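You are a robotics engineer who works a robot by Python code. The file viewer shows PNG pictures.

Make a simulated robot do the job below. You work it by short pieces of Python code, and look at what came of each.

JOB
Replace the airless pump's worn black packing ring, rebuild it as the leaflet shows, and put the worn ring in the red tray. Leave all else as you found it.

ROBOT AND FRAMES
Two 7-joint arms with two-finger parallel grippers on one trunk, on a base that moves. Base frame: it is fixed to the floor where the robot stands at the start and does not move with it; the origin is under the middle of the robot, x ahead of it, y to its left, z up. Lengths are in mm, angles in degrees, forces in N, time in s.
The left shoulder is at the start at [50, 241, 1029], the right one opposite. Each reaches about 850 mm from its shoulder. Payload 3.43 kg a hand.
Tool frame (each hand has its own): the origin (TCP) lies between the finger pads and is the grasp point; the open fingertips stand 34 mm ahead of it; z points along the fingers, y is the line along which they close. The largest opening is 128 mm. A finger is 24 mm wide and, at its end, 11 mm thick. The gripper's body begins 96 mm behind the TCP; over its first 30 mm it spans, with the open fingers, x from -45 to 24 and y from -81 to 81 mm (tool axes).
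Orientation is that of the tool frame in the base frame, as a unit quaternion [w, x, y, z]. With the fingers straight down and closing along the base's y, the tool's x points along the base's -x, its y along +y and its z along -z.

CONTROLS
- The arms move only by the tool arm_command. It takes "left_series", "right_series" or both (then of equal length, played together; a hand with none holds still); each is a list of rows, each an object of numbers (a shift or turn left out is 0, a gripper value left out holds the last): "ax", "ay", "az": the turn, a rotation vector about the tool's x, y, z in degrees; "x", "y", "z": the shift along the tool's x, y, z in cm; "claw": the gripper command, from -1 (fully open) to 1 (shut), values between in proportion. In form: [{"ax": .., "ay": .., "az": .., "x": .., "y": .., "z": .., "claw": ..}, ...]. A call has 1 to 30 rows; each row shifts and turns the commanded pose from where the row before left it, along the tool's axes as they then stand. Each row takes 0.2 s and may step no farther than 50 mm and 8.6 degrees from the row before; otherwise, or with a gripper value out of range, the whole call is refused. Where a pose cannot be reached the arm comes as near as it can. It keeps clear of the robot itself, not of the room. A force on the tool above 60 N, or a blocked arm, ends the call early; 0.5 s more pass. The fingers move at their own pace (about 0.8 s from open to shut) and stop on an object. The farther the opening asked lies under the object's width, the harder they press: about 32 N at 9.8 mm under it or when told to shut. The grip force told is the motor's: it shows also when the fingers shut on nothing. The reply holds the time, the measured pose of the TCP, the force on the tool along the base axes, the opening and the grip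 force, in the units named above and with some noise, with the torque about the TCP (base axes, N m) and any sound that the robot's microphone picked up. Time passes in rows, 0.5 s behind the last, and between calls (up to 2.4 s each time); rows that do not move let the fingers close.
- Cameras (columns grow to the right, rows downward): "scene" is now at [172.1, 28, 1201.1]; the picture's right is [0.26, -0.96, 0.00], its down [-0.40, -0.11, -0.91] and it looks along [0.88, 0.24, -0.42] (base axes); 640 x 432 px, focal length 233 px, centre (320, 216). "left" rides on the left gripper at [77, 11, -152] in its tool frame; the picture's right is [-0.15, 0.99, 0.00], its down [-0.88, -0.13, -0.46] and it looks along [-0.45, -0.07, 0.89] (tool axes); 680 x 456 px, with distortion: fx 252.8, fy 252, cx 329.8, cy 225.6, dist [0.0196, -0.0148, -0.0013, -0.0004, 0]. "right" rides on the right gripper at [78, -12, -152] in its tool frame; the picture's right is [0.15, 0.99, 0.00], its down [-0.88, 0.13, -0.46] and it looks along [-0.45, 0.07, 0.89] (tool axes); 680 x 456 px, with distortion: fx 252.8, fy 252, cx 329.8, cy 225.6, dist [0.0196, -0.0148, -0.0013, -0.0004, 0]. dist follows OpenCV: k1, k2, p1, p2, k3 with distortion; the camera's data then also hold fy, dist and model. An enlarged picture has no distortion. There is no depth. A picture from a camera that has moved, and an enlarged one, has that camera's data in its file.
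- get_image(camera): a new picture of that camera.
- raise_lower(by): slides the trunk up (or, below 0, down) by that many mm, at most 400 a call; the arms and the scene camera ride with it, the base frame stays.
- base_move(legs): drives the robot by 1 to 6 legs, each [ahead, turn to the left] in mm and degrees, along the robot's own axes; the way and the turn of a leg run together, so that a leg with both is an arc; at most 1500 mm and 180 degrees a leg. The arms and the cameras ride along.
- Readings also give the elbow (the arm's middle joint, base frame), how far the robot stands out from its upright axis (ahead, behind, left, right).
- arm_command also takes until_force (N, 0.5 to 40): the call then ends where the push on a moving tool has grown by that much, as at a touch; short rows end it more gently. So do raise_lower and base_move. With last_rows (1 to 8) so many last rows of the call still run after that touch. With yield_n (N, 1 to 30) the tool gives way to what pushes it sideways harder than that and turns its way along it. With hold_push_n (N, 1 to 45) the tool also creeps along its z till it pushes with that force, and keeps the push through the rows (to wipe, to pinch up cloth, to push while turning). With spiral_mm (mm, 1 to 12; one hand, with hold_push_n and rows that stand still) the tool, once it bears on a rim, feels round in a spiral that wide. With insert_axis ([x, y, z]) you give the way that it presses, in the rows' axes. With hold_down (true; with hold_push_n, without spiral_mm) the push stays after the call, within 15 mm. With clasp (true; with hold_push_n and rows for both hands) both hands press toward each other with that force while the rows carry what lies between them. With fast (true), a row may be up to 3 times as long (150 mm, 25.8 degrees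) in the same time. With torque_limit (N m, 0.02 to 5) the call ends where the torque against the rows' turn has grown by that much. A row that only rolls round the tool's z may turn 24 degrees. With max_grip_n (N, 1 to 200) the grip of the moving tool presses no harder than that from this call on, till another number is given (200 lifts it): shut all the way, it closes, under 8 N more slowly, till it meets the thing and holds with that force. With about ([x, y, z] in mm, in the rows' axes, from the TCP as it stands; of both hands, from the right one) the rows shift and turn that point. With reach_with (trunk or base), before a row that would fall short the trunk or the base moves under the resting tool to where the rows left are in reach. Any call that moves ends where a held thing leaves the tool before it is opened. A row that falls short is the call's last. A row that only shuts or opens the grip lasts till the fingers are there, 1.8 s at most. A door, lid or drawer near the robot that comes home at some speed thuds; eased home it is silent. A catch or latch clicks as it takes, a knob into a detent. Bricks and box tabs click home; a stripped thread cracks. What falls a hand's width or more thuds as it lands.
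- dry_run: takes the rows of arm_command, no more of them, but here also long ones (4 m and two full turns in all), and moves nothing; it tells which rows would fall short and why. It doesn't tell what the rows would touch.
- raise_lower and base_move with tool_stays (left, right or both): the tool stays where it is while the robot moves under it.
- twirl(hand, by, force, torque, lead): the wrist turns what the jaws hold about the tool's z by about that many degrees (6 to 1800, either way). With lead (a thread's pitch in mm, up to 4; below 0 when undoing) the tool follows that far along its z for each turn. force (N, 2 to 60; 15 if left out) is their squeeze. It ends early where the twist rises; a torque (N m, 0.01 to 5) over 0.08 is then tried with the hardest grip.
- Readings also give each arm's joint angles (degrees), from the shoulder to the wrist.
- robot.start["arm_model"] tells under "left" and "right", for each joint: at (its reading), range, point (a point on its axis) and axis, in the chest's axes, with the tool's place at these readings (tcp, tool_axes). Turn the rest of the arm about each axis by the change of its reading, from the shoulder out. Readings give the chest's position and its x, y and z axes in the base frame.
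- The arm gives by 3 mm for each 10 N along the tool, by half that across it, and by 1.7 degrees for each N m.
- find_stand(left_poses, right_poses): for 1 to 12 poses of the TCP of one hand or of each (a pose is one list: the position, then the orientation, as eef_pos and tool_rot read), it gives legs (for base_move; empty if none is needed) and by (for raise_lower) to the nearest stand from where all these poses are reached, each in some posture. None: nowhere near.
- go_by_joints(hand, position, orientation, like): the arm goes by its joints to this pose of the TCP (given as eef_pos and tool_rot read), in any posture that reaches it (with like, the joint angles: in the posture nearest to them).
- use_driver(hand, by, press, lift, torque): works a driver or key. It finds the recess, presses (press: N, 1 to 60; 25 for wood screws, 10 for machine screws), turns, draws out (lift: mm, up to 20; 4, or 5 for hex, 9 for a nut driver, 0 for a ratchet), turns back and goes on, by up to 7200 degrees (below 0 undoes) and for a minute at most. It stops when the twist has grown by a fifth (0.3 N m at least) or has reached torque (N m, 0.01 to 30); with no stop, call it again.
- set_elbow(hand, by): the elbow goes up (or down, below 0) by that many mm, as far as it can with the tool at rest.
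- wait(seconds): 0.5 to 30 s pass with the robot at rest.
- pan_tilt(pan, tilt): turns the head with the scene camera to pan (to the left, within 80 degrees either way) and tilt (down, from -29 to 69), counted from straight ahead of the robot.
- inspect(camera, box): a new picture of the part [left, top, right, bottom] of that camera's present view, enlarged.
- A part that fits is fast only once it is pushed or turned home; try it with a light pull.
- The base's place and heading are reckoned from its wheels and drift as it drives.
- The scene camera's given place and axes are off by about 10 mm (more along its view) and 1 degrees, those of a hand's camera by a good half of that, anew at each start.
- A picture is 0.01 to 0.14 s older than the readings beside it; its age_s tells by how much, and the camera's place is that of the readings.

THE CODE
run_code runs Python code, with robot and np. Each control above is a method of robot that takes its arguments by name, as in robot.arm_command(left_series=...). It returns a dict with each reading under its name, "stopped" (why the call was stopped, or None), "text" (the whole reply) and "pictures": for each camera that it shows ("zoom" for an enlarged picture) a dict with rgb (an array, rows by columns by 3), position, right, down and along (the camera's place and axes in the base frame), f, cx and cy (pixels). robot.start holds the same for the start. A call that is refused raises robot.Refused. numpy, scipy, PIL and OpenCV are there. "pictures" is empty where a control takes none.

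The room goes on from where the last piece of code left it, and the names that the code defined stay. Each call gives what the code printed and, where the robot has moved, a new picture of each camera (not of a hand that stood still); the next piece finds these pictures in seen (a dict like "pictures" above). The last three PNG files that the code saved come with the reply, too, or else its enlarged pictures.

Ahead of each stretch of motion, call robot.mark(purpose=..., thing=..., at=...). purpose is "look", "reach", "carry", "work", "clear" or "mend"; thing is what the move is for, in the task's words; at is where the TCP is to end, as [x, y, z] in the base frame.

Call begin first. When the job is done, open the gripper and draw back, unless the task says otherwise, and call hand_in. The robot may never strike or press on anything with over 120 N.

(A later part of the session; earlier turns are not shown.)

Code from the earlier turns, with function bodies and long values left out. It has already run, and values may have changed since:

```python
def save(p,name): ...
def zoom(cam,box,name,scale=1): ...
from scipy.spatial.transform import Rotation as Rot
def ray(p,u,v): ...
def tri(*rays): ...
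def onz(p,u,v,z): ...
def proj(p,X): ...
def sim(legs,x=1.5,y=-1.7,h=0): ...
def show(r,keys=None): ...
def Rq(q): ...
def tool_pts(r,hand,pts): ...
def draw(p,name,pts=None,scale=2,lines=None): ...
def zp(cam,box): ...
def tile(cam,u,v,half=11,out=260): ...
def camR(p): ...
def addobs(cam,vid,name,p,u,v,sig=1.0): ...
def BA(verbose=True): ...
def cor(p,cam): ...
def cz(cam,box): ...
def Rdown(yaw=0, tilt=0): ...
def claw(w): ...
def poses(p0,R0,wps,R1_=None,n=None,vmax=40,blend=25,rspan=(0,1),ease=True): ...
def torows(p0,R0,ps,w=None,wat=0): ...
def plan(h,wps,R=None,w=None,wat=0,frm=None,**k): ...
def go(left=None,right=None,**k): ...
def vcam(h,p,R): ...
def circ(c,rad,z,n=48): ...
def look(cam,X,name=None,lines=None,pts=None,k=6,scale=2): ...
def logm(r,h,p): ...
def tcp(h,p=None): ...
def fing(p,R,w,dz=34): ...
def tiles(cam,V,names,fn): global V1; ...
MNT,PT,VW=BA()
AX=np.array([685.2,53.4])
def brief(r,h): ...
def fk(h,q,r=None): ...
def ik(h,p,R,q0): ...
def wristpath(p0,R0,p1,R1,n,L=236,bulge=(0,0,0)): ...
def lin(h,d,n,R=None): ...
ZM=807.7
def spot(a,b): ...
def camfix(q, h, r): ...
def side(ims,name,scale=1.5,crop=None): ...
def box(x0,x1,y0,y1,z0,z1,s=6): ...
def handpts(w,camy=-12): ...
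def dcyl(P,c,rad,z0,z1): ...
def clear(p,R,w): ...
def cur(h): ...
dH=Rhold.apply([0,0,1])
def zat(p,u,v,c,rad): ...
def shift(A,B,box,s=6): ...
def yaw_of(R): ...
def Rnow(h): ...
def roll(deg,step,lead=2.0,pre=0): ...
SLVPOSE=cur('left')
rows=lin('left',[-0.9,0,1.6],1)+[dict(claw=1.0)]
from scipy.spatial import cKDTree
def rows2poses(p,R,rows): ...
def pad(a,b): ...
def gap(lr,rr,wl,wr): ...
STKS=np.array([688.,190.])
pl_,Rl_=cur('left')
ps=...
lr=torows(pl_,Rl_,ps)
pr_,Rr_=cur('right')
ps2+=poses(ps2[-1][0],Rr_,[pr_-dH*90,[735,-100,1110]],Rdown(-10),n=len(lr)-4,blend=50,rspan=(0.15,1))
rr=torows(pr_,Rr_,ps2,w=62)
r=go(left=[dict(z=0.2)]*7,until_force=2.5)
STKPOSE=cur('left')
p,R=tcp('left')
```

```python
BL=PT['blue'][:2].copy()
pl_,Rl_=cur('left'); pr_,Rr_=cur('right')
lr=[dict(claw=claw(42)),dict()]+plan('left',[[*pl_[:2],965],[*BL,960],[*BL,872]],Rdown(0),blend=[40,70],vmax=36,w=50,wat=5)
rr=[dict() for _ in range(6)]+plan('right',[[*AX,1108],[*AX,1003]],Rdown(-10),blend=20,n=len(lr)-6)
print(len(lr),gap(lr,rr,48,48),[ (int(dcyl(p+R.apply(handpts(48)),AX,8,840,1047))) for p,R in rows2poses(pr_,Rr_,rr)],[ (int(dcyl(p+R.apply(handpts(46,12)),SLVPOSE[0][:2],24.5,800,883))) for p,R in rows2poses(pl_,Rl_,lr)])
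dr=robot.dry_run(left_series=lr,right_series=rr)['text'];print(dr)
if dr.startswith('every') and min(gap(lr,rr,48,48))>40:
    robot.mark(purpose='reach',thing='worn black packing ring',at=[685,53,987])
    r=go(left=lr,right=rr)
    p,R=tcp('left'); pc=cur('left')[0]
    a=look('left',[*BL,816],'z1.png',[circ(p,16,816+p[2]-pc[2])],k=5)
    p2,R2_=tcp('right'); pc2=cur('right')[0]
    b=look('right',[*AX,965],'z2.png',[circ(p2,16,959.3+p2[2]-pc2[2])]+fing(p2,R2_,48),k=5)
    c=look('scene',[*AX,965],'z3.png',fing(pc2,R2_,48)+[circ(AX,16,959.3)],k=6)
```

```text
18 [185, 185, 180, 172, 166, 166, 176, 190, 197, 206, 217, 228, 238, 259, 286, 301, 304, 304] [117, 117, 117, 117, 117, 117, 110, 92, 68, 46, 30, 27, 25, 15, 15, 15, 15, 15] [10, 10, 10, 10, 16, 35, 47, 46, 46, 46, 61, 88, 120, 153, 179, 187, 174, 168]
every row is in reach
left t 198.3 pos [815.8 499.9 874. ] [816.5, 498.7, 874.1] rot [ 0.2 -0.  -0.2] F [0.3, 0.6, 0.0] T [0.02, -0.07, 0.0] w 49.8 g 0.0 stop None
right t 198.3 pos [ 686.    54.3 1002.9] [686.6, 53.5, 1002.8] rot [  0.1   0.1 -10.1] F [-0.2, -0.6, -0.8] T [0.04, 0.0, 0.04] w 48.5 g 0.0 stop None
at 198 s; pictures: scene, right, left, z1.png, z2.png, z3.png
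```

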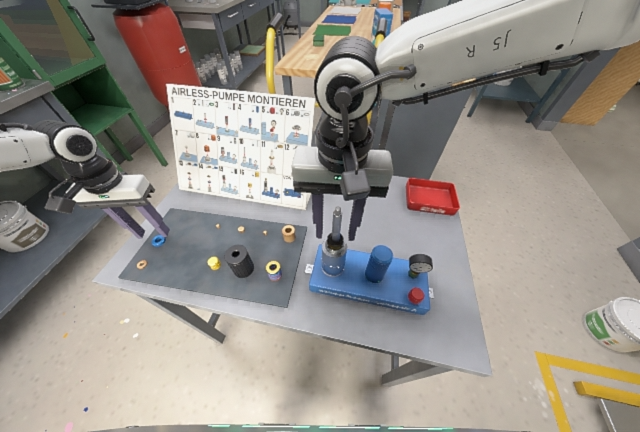

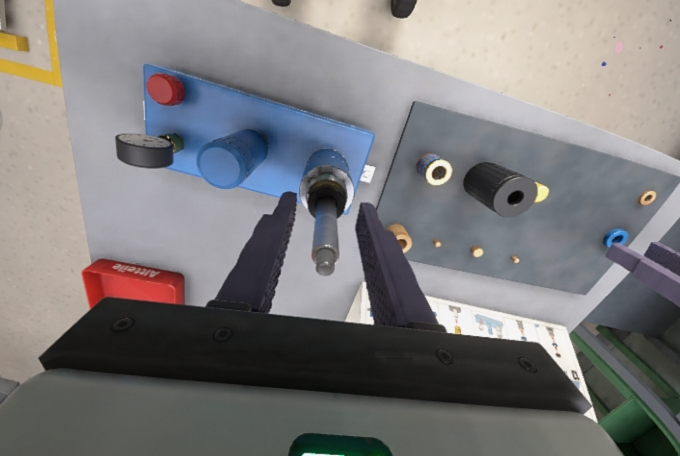

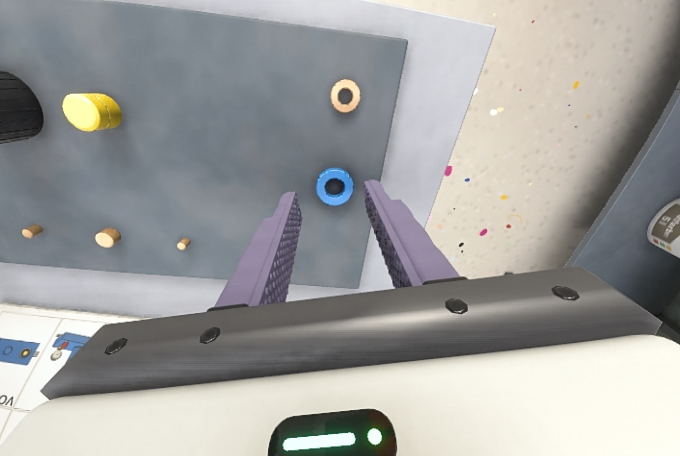

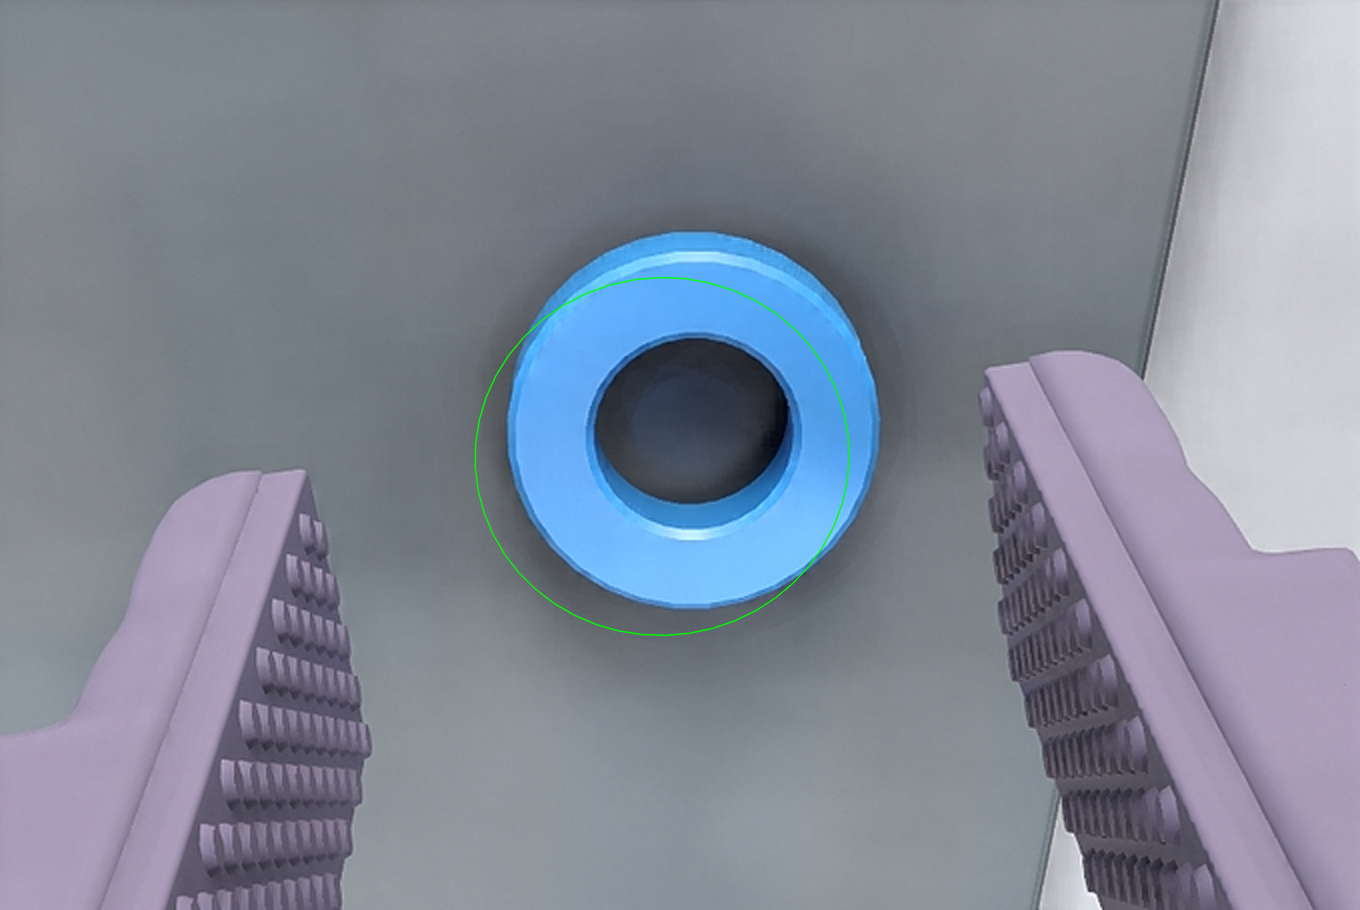

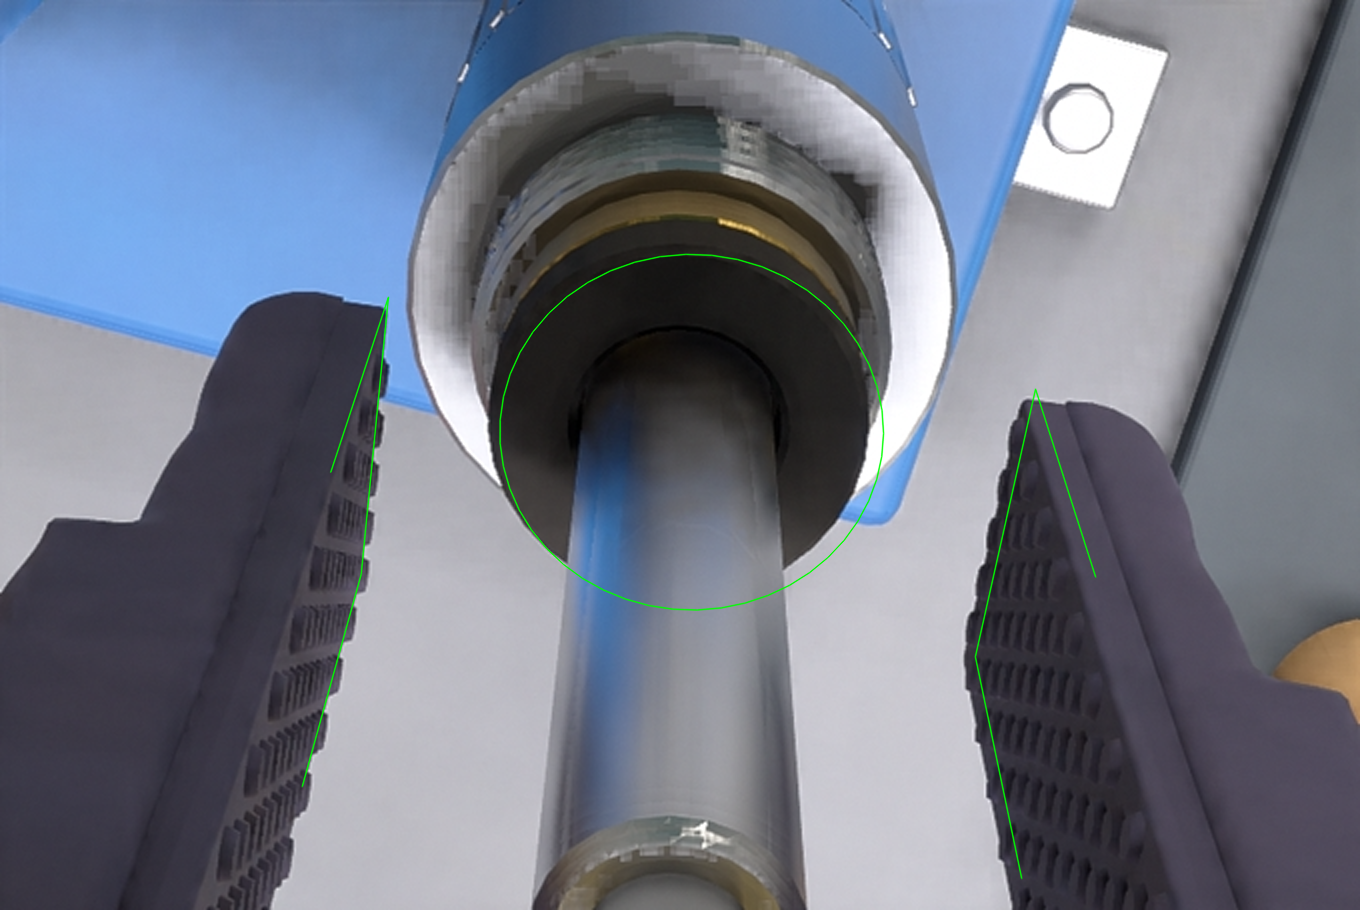

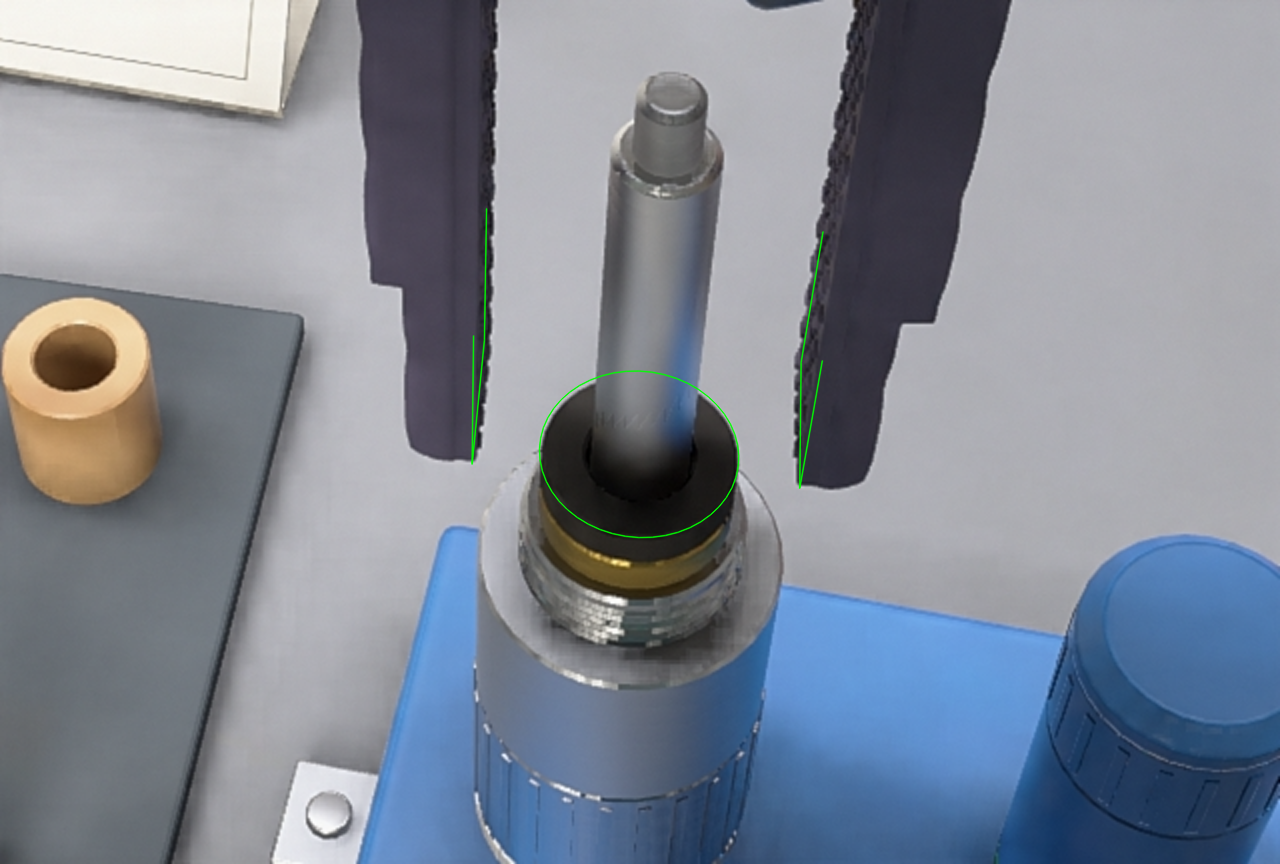

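```python
dl=onz(a,694/2,434/2,816+p[2]-pc[2])-p; dr_=onz(b,679/2,424/2,959.3+p2[2]-pc2[2])-p2; print(dl,dr_)
dzl=843.6-pc[2]; dzr=987.0-pc2[2]
lr=lin('left',[dl[0]*.9,dl[1]*.9,dzl*0.7],2)+lin('left',[0,0,dzl*.22],1)+lin('left',[0,0,dzl*.08],1); lr[1]['claw']=claw(42)
rr=lin('right',[dr_[0],dr_[1],dzr*0.7],2)+lin('right',[0,0,dzr*.3],2); rr[1]['claw']=claw(42)
r=go(left=lr,right=rr)
p,R=tcp('left'); pc=cur('left')[0]
a=look('left',[*BL,816],'z1.png',[circ(p,16,816+p[2]-pc[2])],k=5)
p2,R2_=tcp('right'); pc2=cur('right')[0]
c=look('scene',[*AX,960],'z3.png',fing(pc2,R2_,42)+[circ(AX,16,951.3)],k=6)
```

```text
[ -2.05030509   3.03594645 -58.07817452] [ -1.32361489  -1.01872124 -43.50791404]
left t 199.6 pos [814.6 502.2 845.3] [814.7, 502.4, 844.8] rot [ 0.3 -0.1 -0.1] F [0.1, 0.0, 0.5] T [-0.04, -0.02, 0.01] w 42.0 g 0.0 stop None
right t 199.6 pos [684.3  54.1 986. ] [684.2, 52.8, 986.3] rot [  0.1   0.1 -10.1] F [-0.5, 0.3, 0.0] T [0.02, 0.01, 0.04] w 42.4 g 0.1 stop None
at 200 s; pictures: scene, right, left, z1.png, z3.png
```

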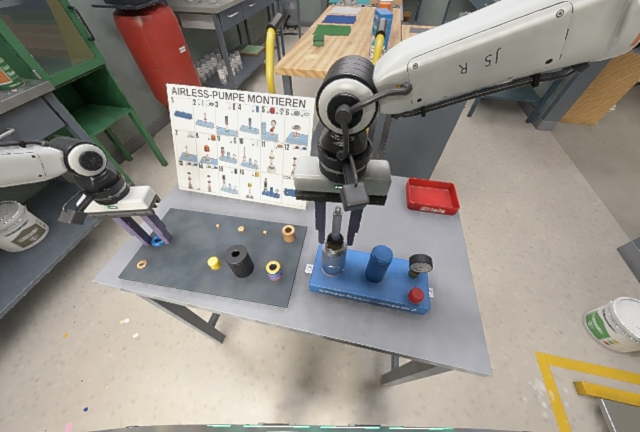

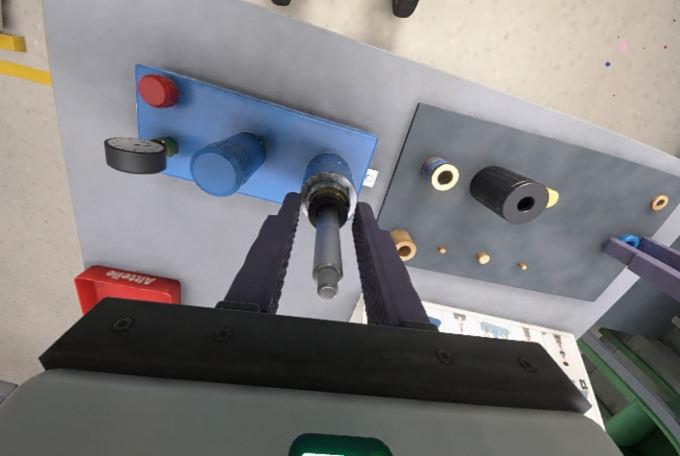

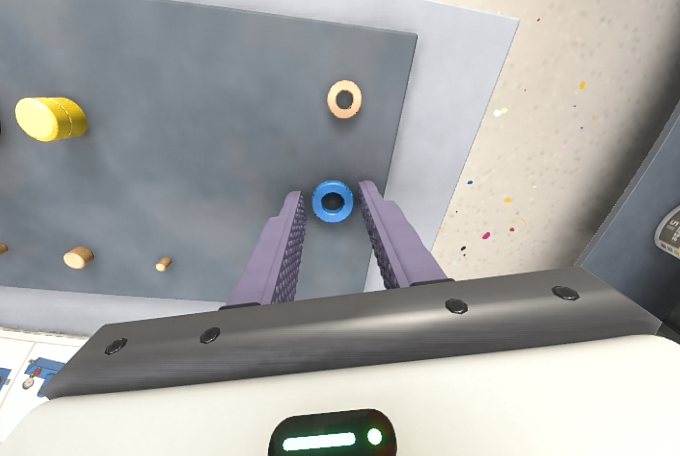

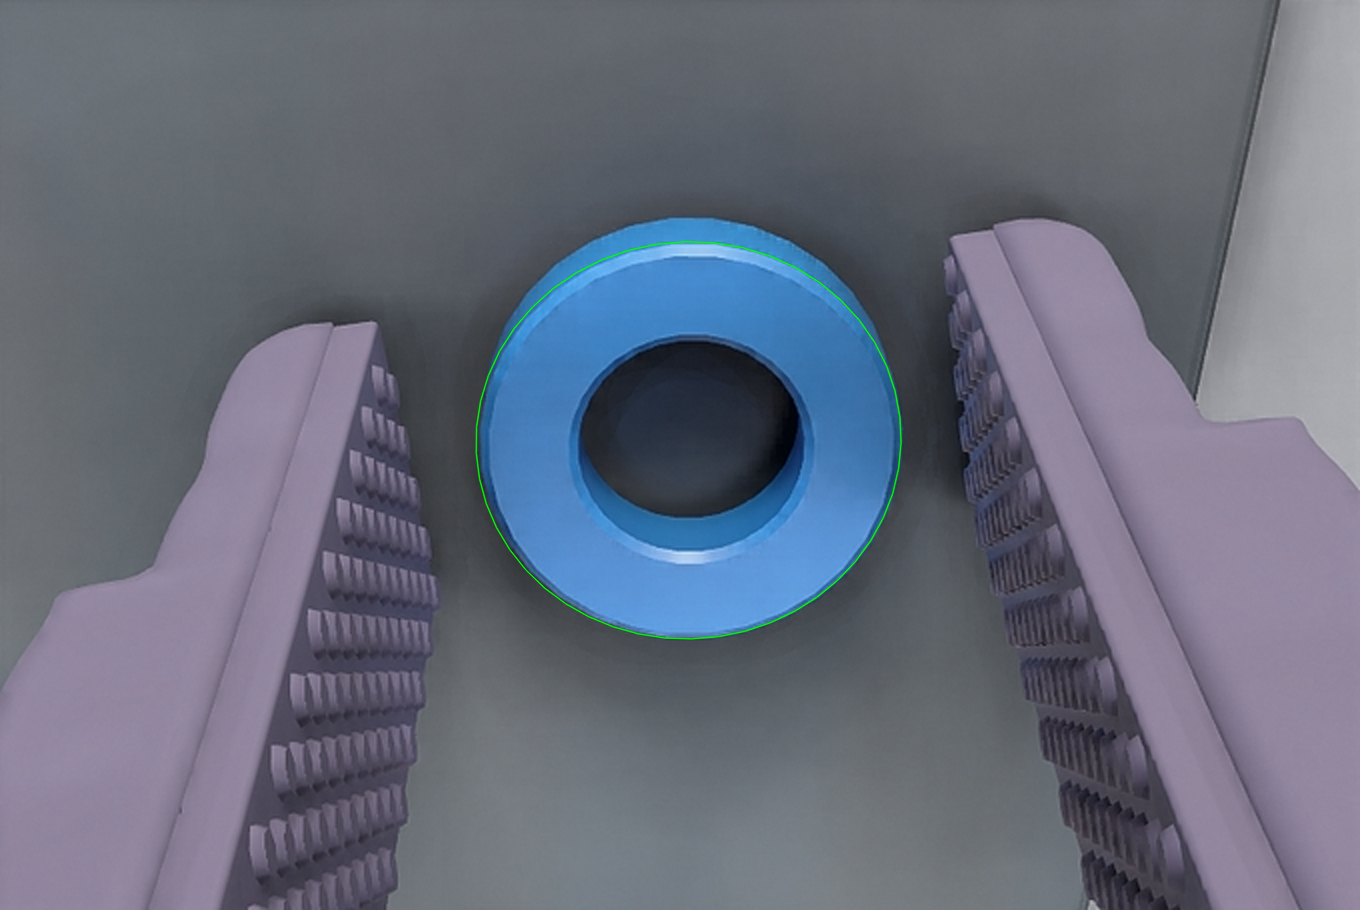

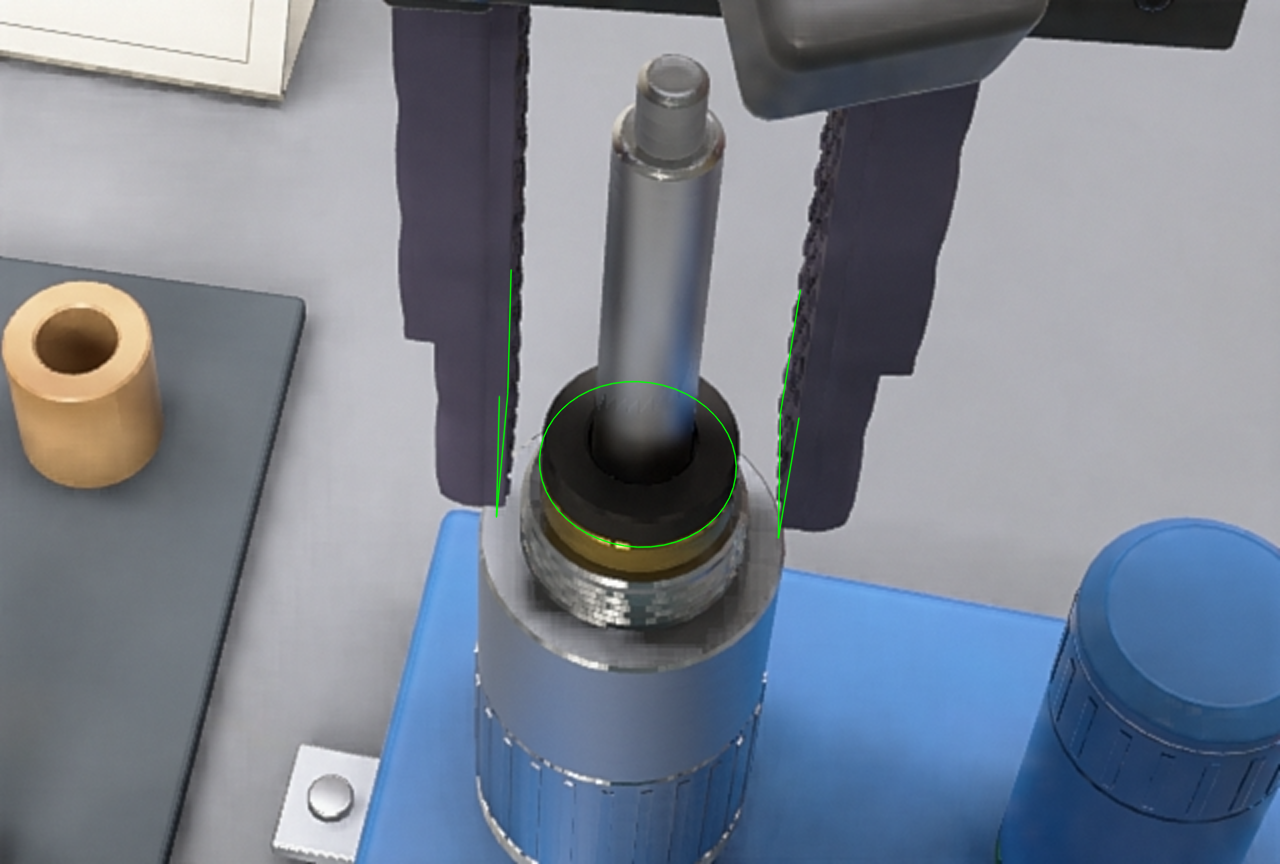

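```python
r=go(left=[dict(z=0.08),dict(claw=1.0)],right=[dict(z=-0.04,x=-0.05),dict(claw=1.0)]); NEWGRIP=cur('left')
robot.mark(purpose='carry',thing='worn black packing ring',at=[760,-190,1150])
r=go(left=lin('left',[0,0,5],1)+lin('left',[0,0,30],2),right=lin('right',[0,0,5],1)+lin('right',[0,0,30],2))
p,R=tcp('left')
a=look('left',[p[0],p[1],p[2]-28],'z1.png',[circ(p,16,p[2]-28)],k=5)
c=look('scene',[*AX,975],'z3.png',None,k=6)
```

```text
left t 201.1 pos [812.2 502.4 844.1] [813.4, 501.6, 843.9] rot [ 0.2 -0.1 -0.1] F [0.0, 0.9, 0.1] T [0.01, 0.02, 0.02] w 30.1 g 31.7 stop None
right t 201.1 pos [683.8  53.  987.9] [684.4, 51.9, 987.2] rot [  0.2   0.2 -10.2] F [0.1, 0.5, -0.5] T [0.01, 0.03, 0.01] w 30.9 g 32.0 stop None
left t 202.1 pos [812.3 502.7 879.3] [813.3, 502.5, 879.0] rot [ 0.2 -0.2 -0.2] F [0.0, 0.9, 0.4] T [0.02, 0.02, 0.03] w 30.1 g 31.6 stop None
right t 202.1 pos [ 683.8   53.1 1023.9] [683.4, 52.0, 1024.6] rot [  0.1   0.1 -10.1] F [0.3, -0.2, -0.1] T [0.02, 0.03, -0.03] w 30.9 g 32.1 stop None
at 202 s; pictures: scene, right, left, z1.png, z3.png
```

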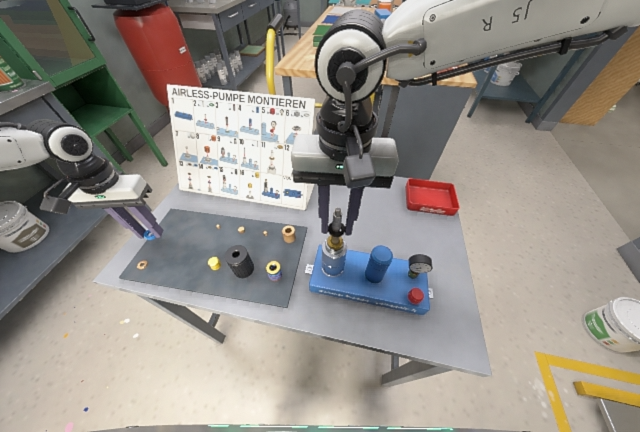

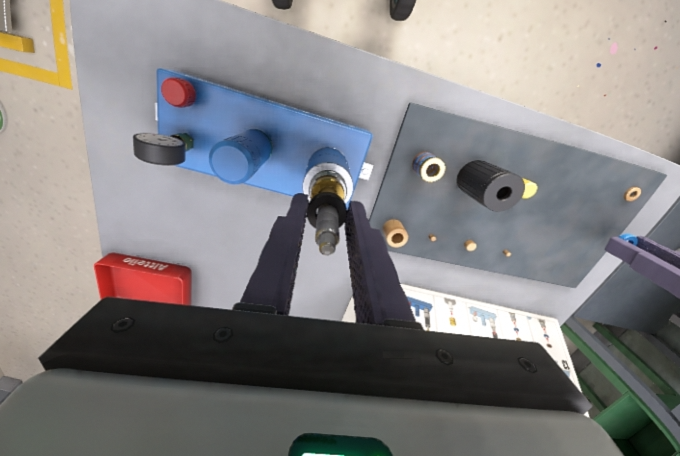

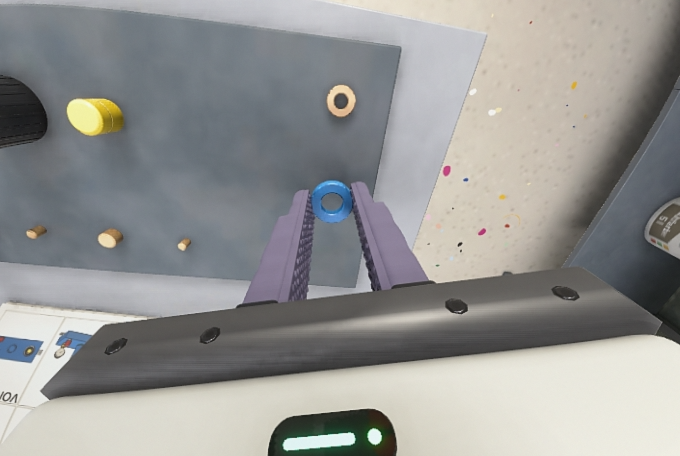

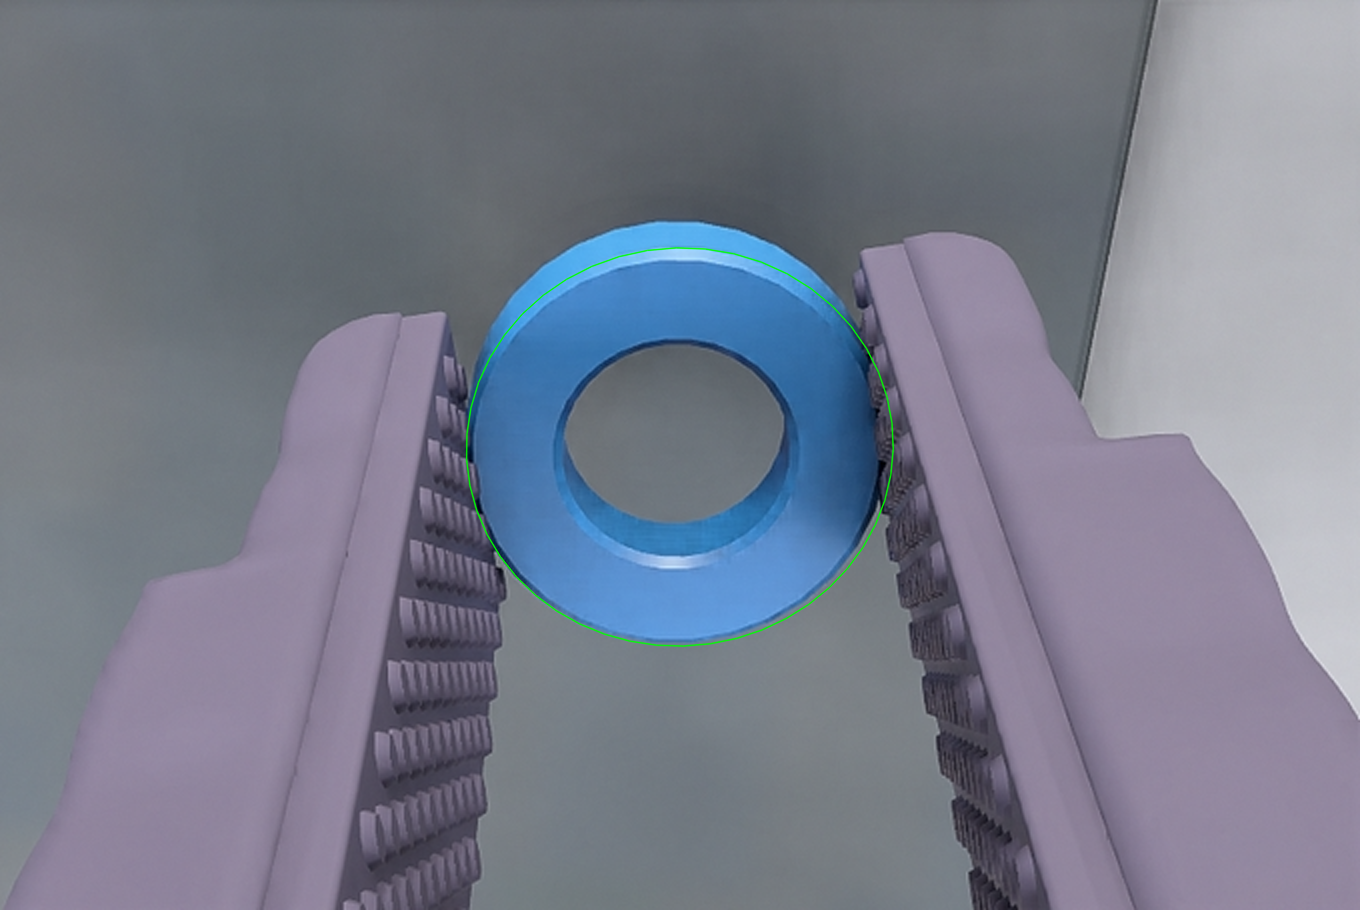

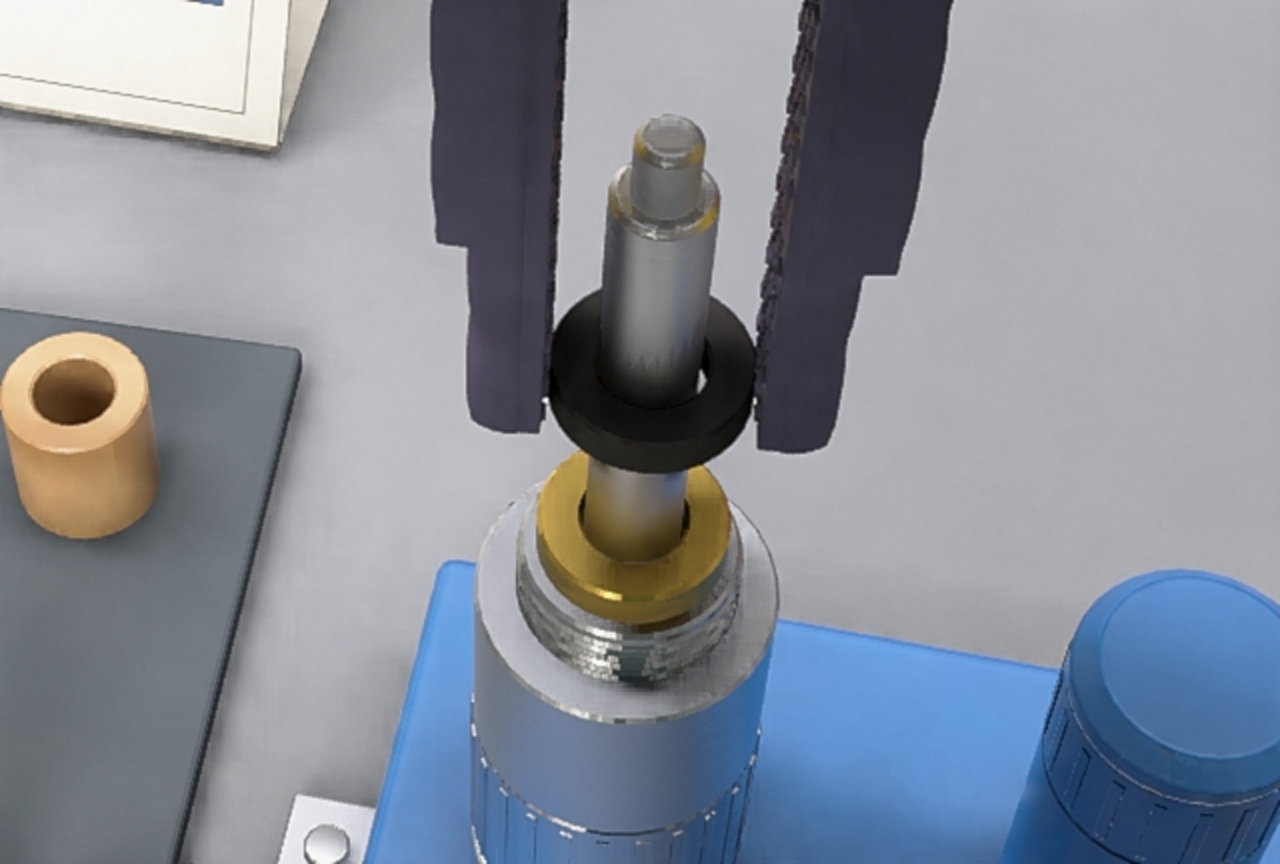

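```python
pl_,Rl_=cur('left'); pr_,Rr_=cur('right')
ps2=[(pr_+[0.7,0.9,dz],Rr_) for dz in (12,34,56)]
ps2+=poses(ps2[-1][0],Rr_,[[*ps2[-1][0][:2],1125],[775,-170,1165]],Rdown(0),blend=30,n=9,rspan=(0.2,1))
ps2=[x for x in ps2]
rr=torows(pr_,Rr_,ps2)
lr=plan('left',[[*pl_[:2],1010],[705,190,1125],[*AX,1125],[*AX,1090]],Rdown(0),blend=[90,100,28],n=19)
lr,rr=pad(lr,rr)
print(gap(lr,rr,32,32),[p.round().tolist() for p,R in ps2])
dr=robot.dry_run(left_series=lr,right_series=rr)['text'];print(dr)
if dr.startswith('every') and min(gap(lr,rr,32,32))>40:
    robot.mark(purpose='carry',thing='new blue packing ring',at=[685,53,987])
    r=go(left=lr,right=rr)
    p,R=tcp('left'); pc=cur('left')[0]
    a=look('left',[*AX,1050],'z1.png',[circ(p,4,1046.5+p[2]-pc[2]),circ(p,8,1033+p[2]-pc[2])],k=6)
    c=look('scene',[*AX,1050],'z3.png',[circ(AX,4,1046.5),circ(AX,16,pc[2]-36)],k=6)
    b=look('right',[*AX,1050],'z2.png',[circ(AX,4,1046.5),circ(AX,16,pc[2]-36)],k=6)
```

```text
[310, 309, 302, 285, 268, 268, 267, 268, 270, 274, 267, 245, 211, 176, 141, 106, 72, 62, 64] [[684.0, 53.0, 1036.0], [684.0, 53.0, 1058.0], [684.0, 53.0, 1080.0], [684.0, 53.0, 1092.0], [687.0, 46.0, 1119.0], [701.0, 12.0, 1132.0], [716.0, -24.0, 1139.0], [730.0, -61.0, 1145.0], [745.0, -97.0, 1152.0], [760.0, -134.0, 1158.0], [771.0, -159.0, 1163.0], [775.0, -170.0, 1165.0]]
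every row is in reach
left t 206.3 pos [ 685.    52.1 1088.4] [685.0, 54.0, 1088.3] rot [ 0.2 -0.1 -0.2] F [0.2, -0.4, -0.3] T [0.01, -0.02, 0.0] w 29.7 g 31.9 stop None
right t 206.3 pos [ 775.  -168.8 1162.6] [775.0, -170.1, 1162.4] rot [-0.3 -0.3  0. ] F [-0.7, 0.7, 0.6] T [0.0, -0.01, 0.0] w 30.9 g 31.5 stop None
at 206 s; pictures: scene, right, left, z1.png, z3.png, z2.png
```

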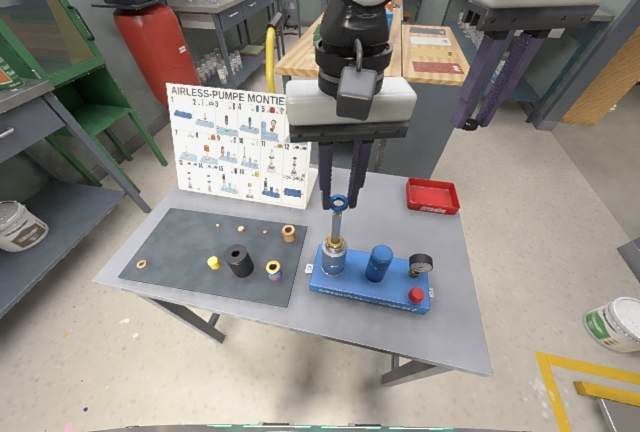

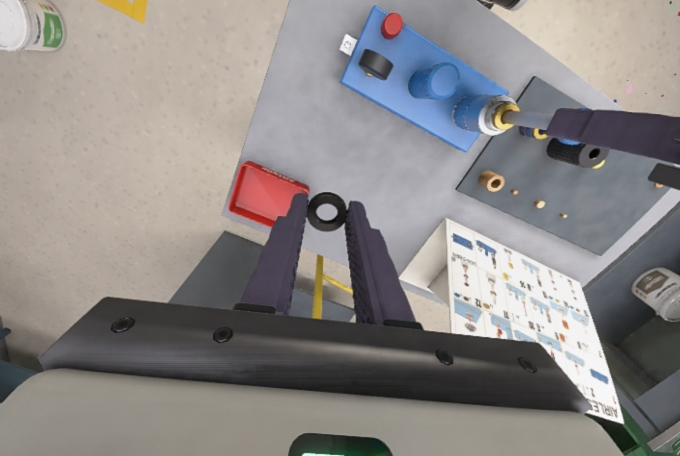

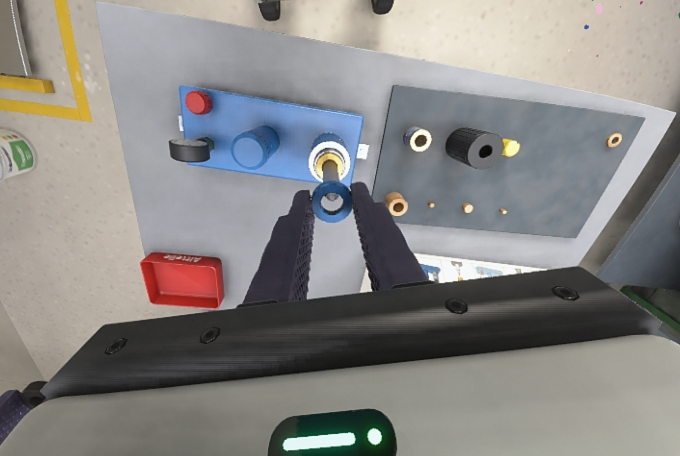

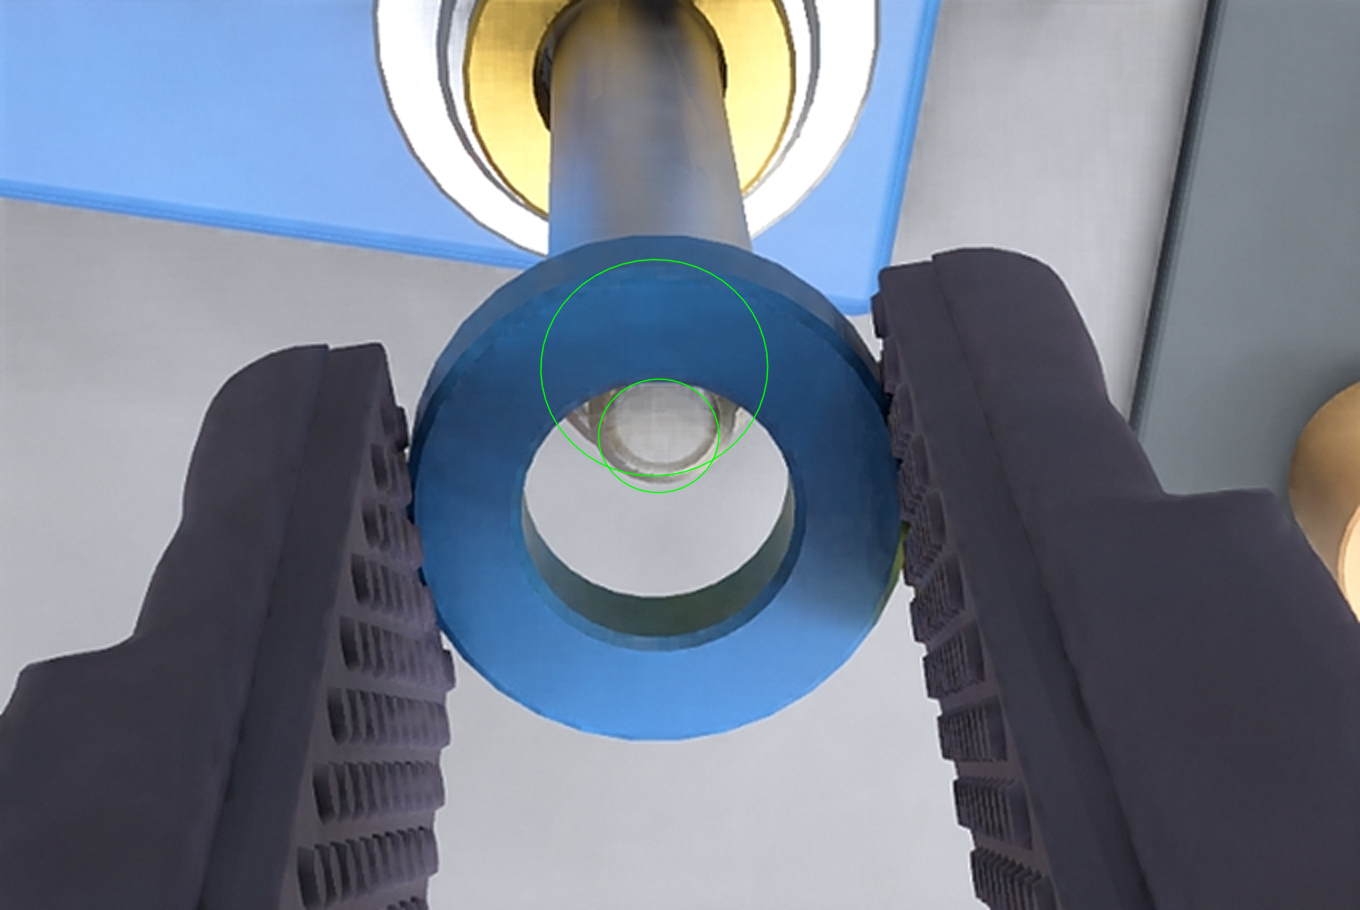

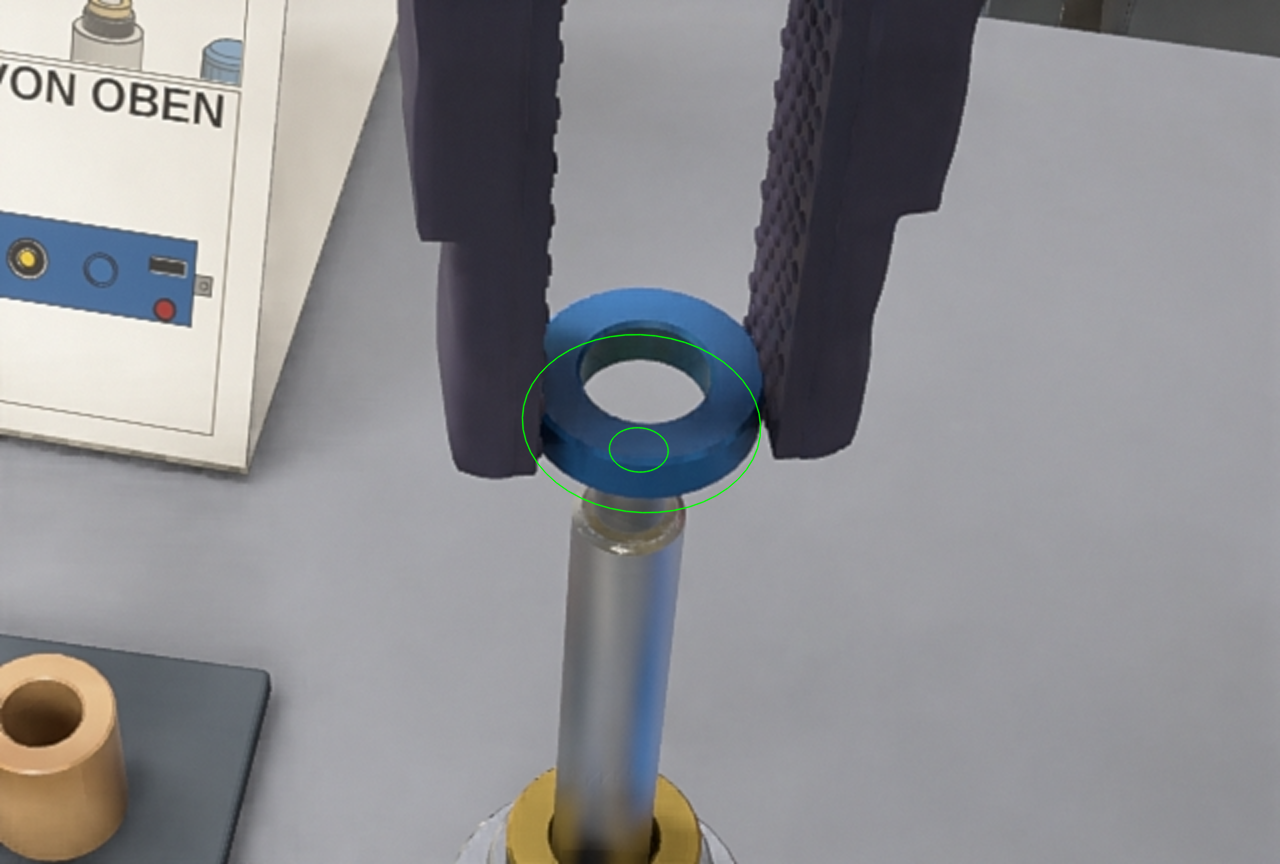

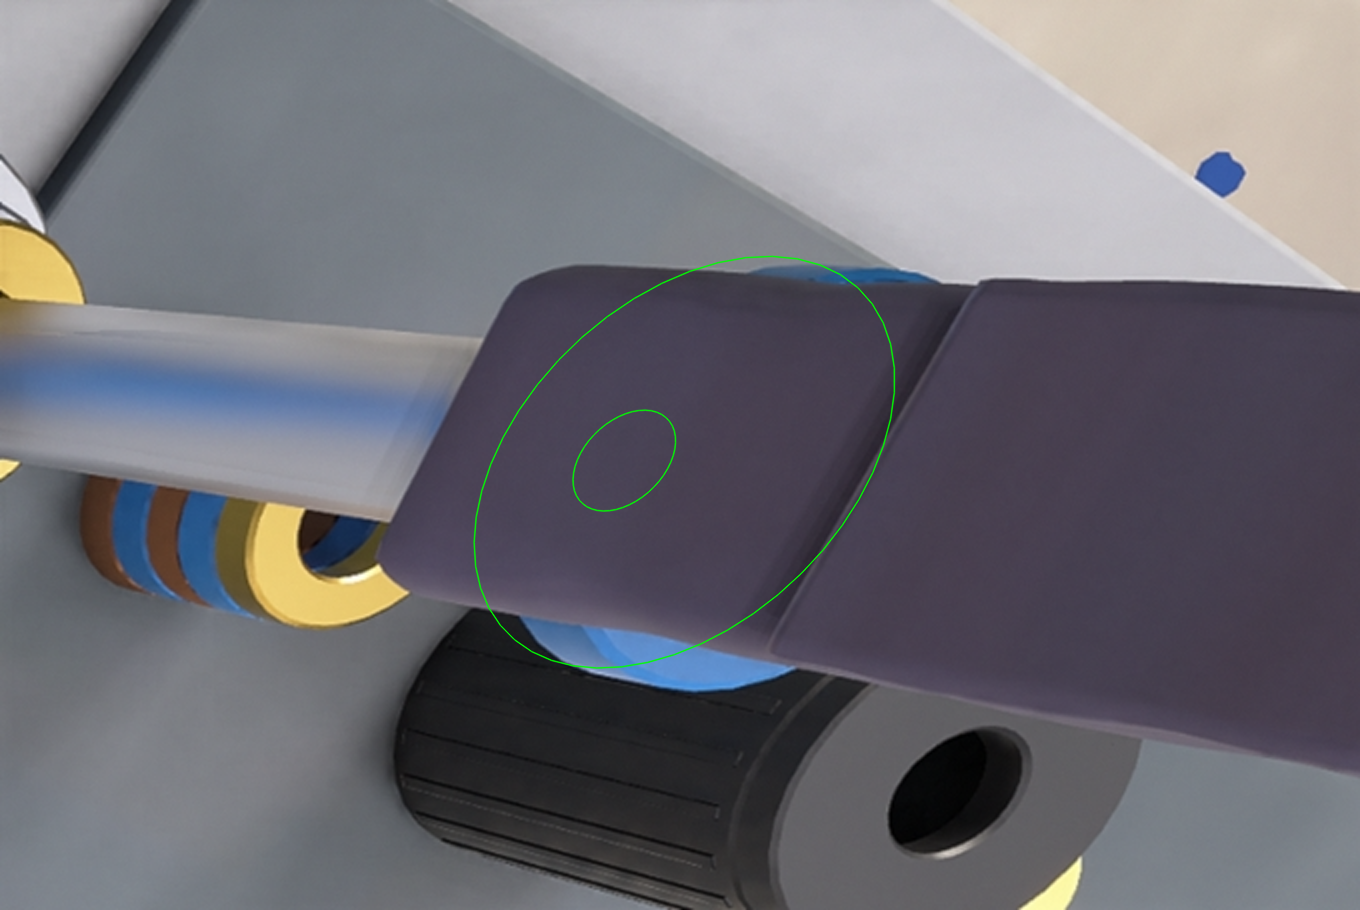

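```python
rows=lin('left',[-0.9,0,-5],1)+lin('left',[0,0,-95],19)+lin('left',[0,0,-4],2)
r=go(left=rows,until_force=4)
p,R=tcp('left'); pc=cur('left')[0]
c=look('scene',[*AX,965],'z3.png',[circ(AX,16,951.3)],k=6)
b=look('right',[*AX,965],'z2.png',[circ(AX,16,951.3)],k=6)
```

```text
left t 211.2 pos [685.8  53.1 985.3] [684.7, 53.6, 986.2] rot [ 0.2 -0.1 -0.1] F [0.4, 1.3, 1.7] T [-0.01, 0.03, -0.02] w 29.7 g 31.4 stop None
at 211 s; pictures: scene, left, z3.png, z2.png
```

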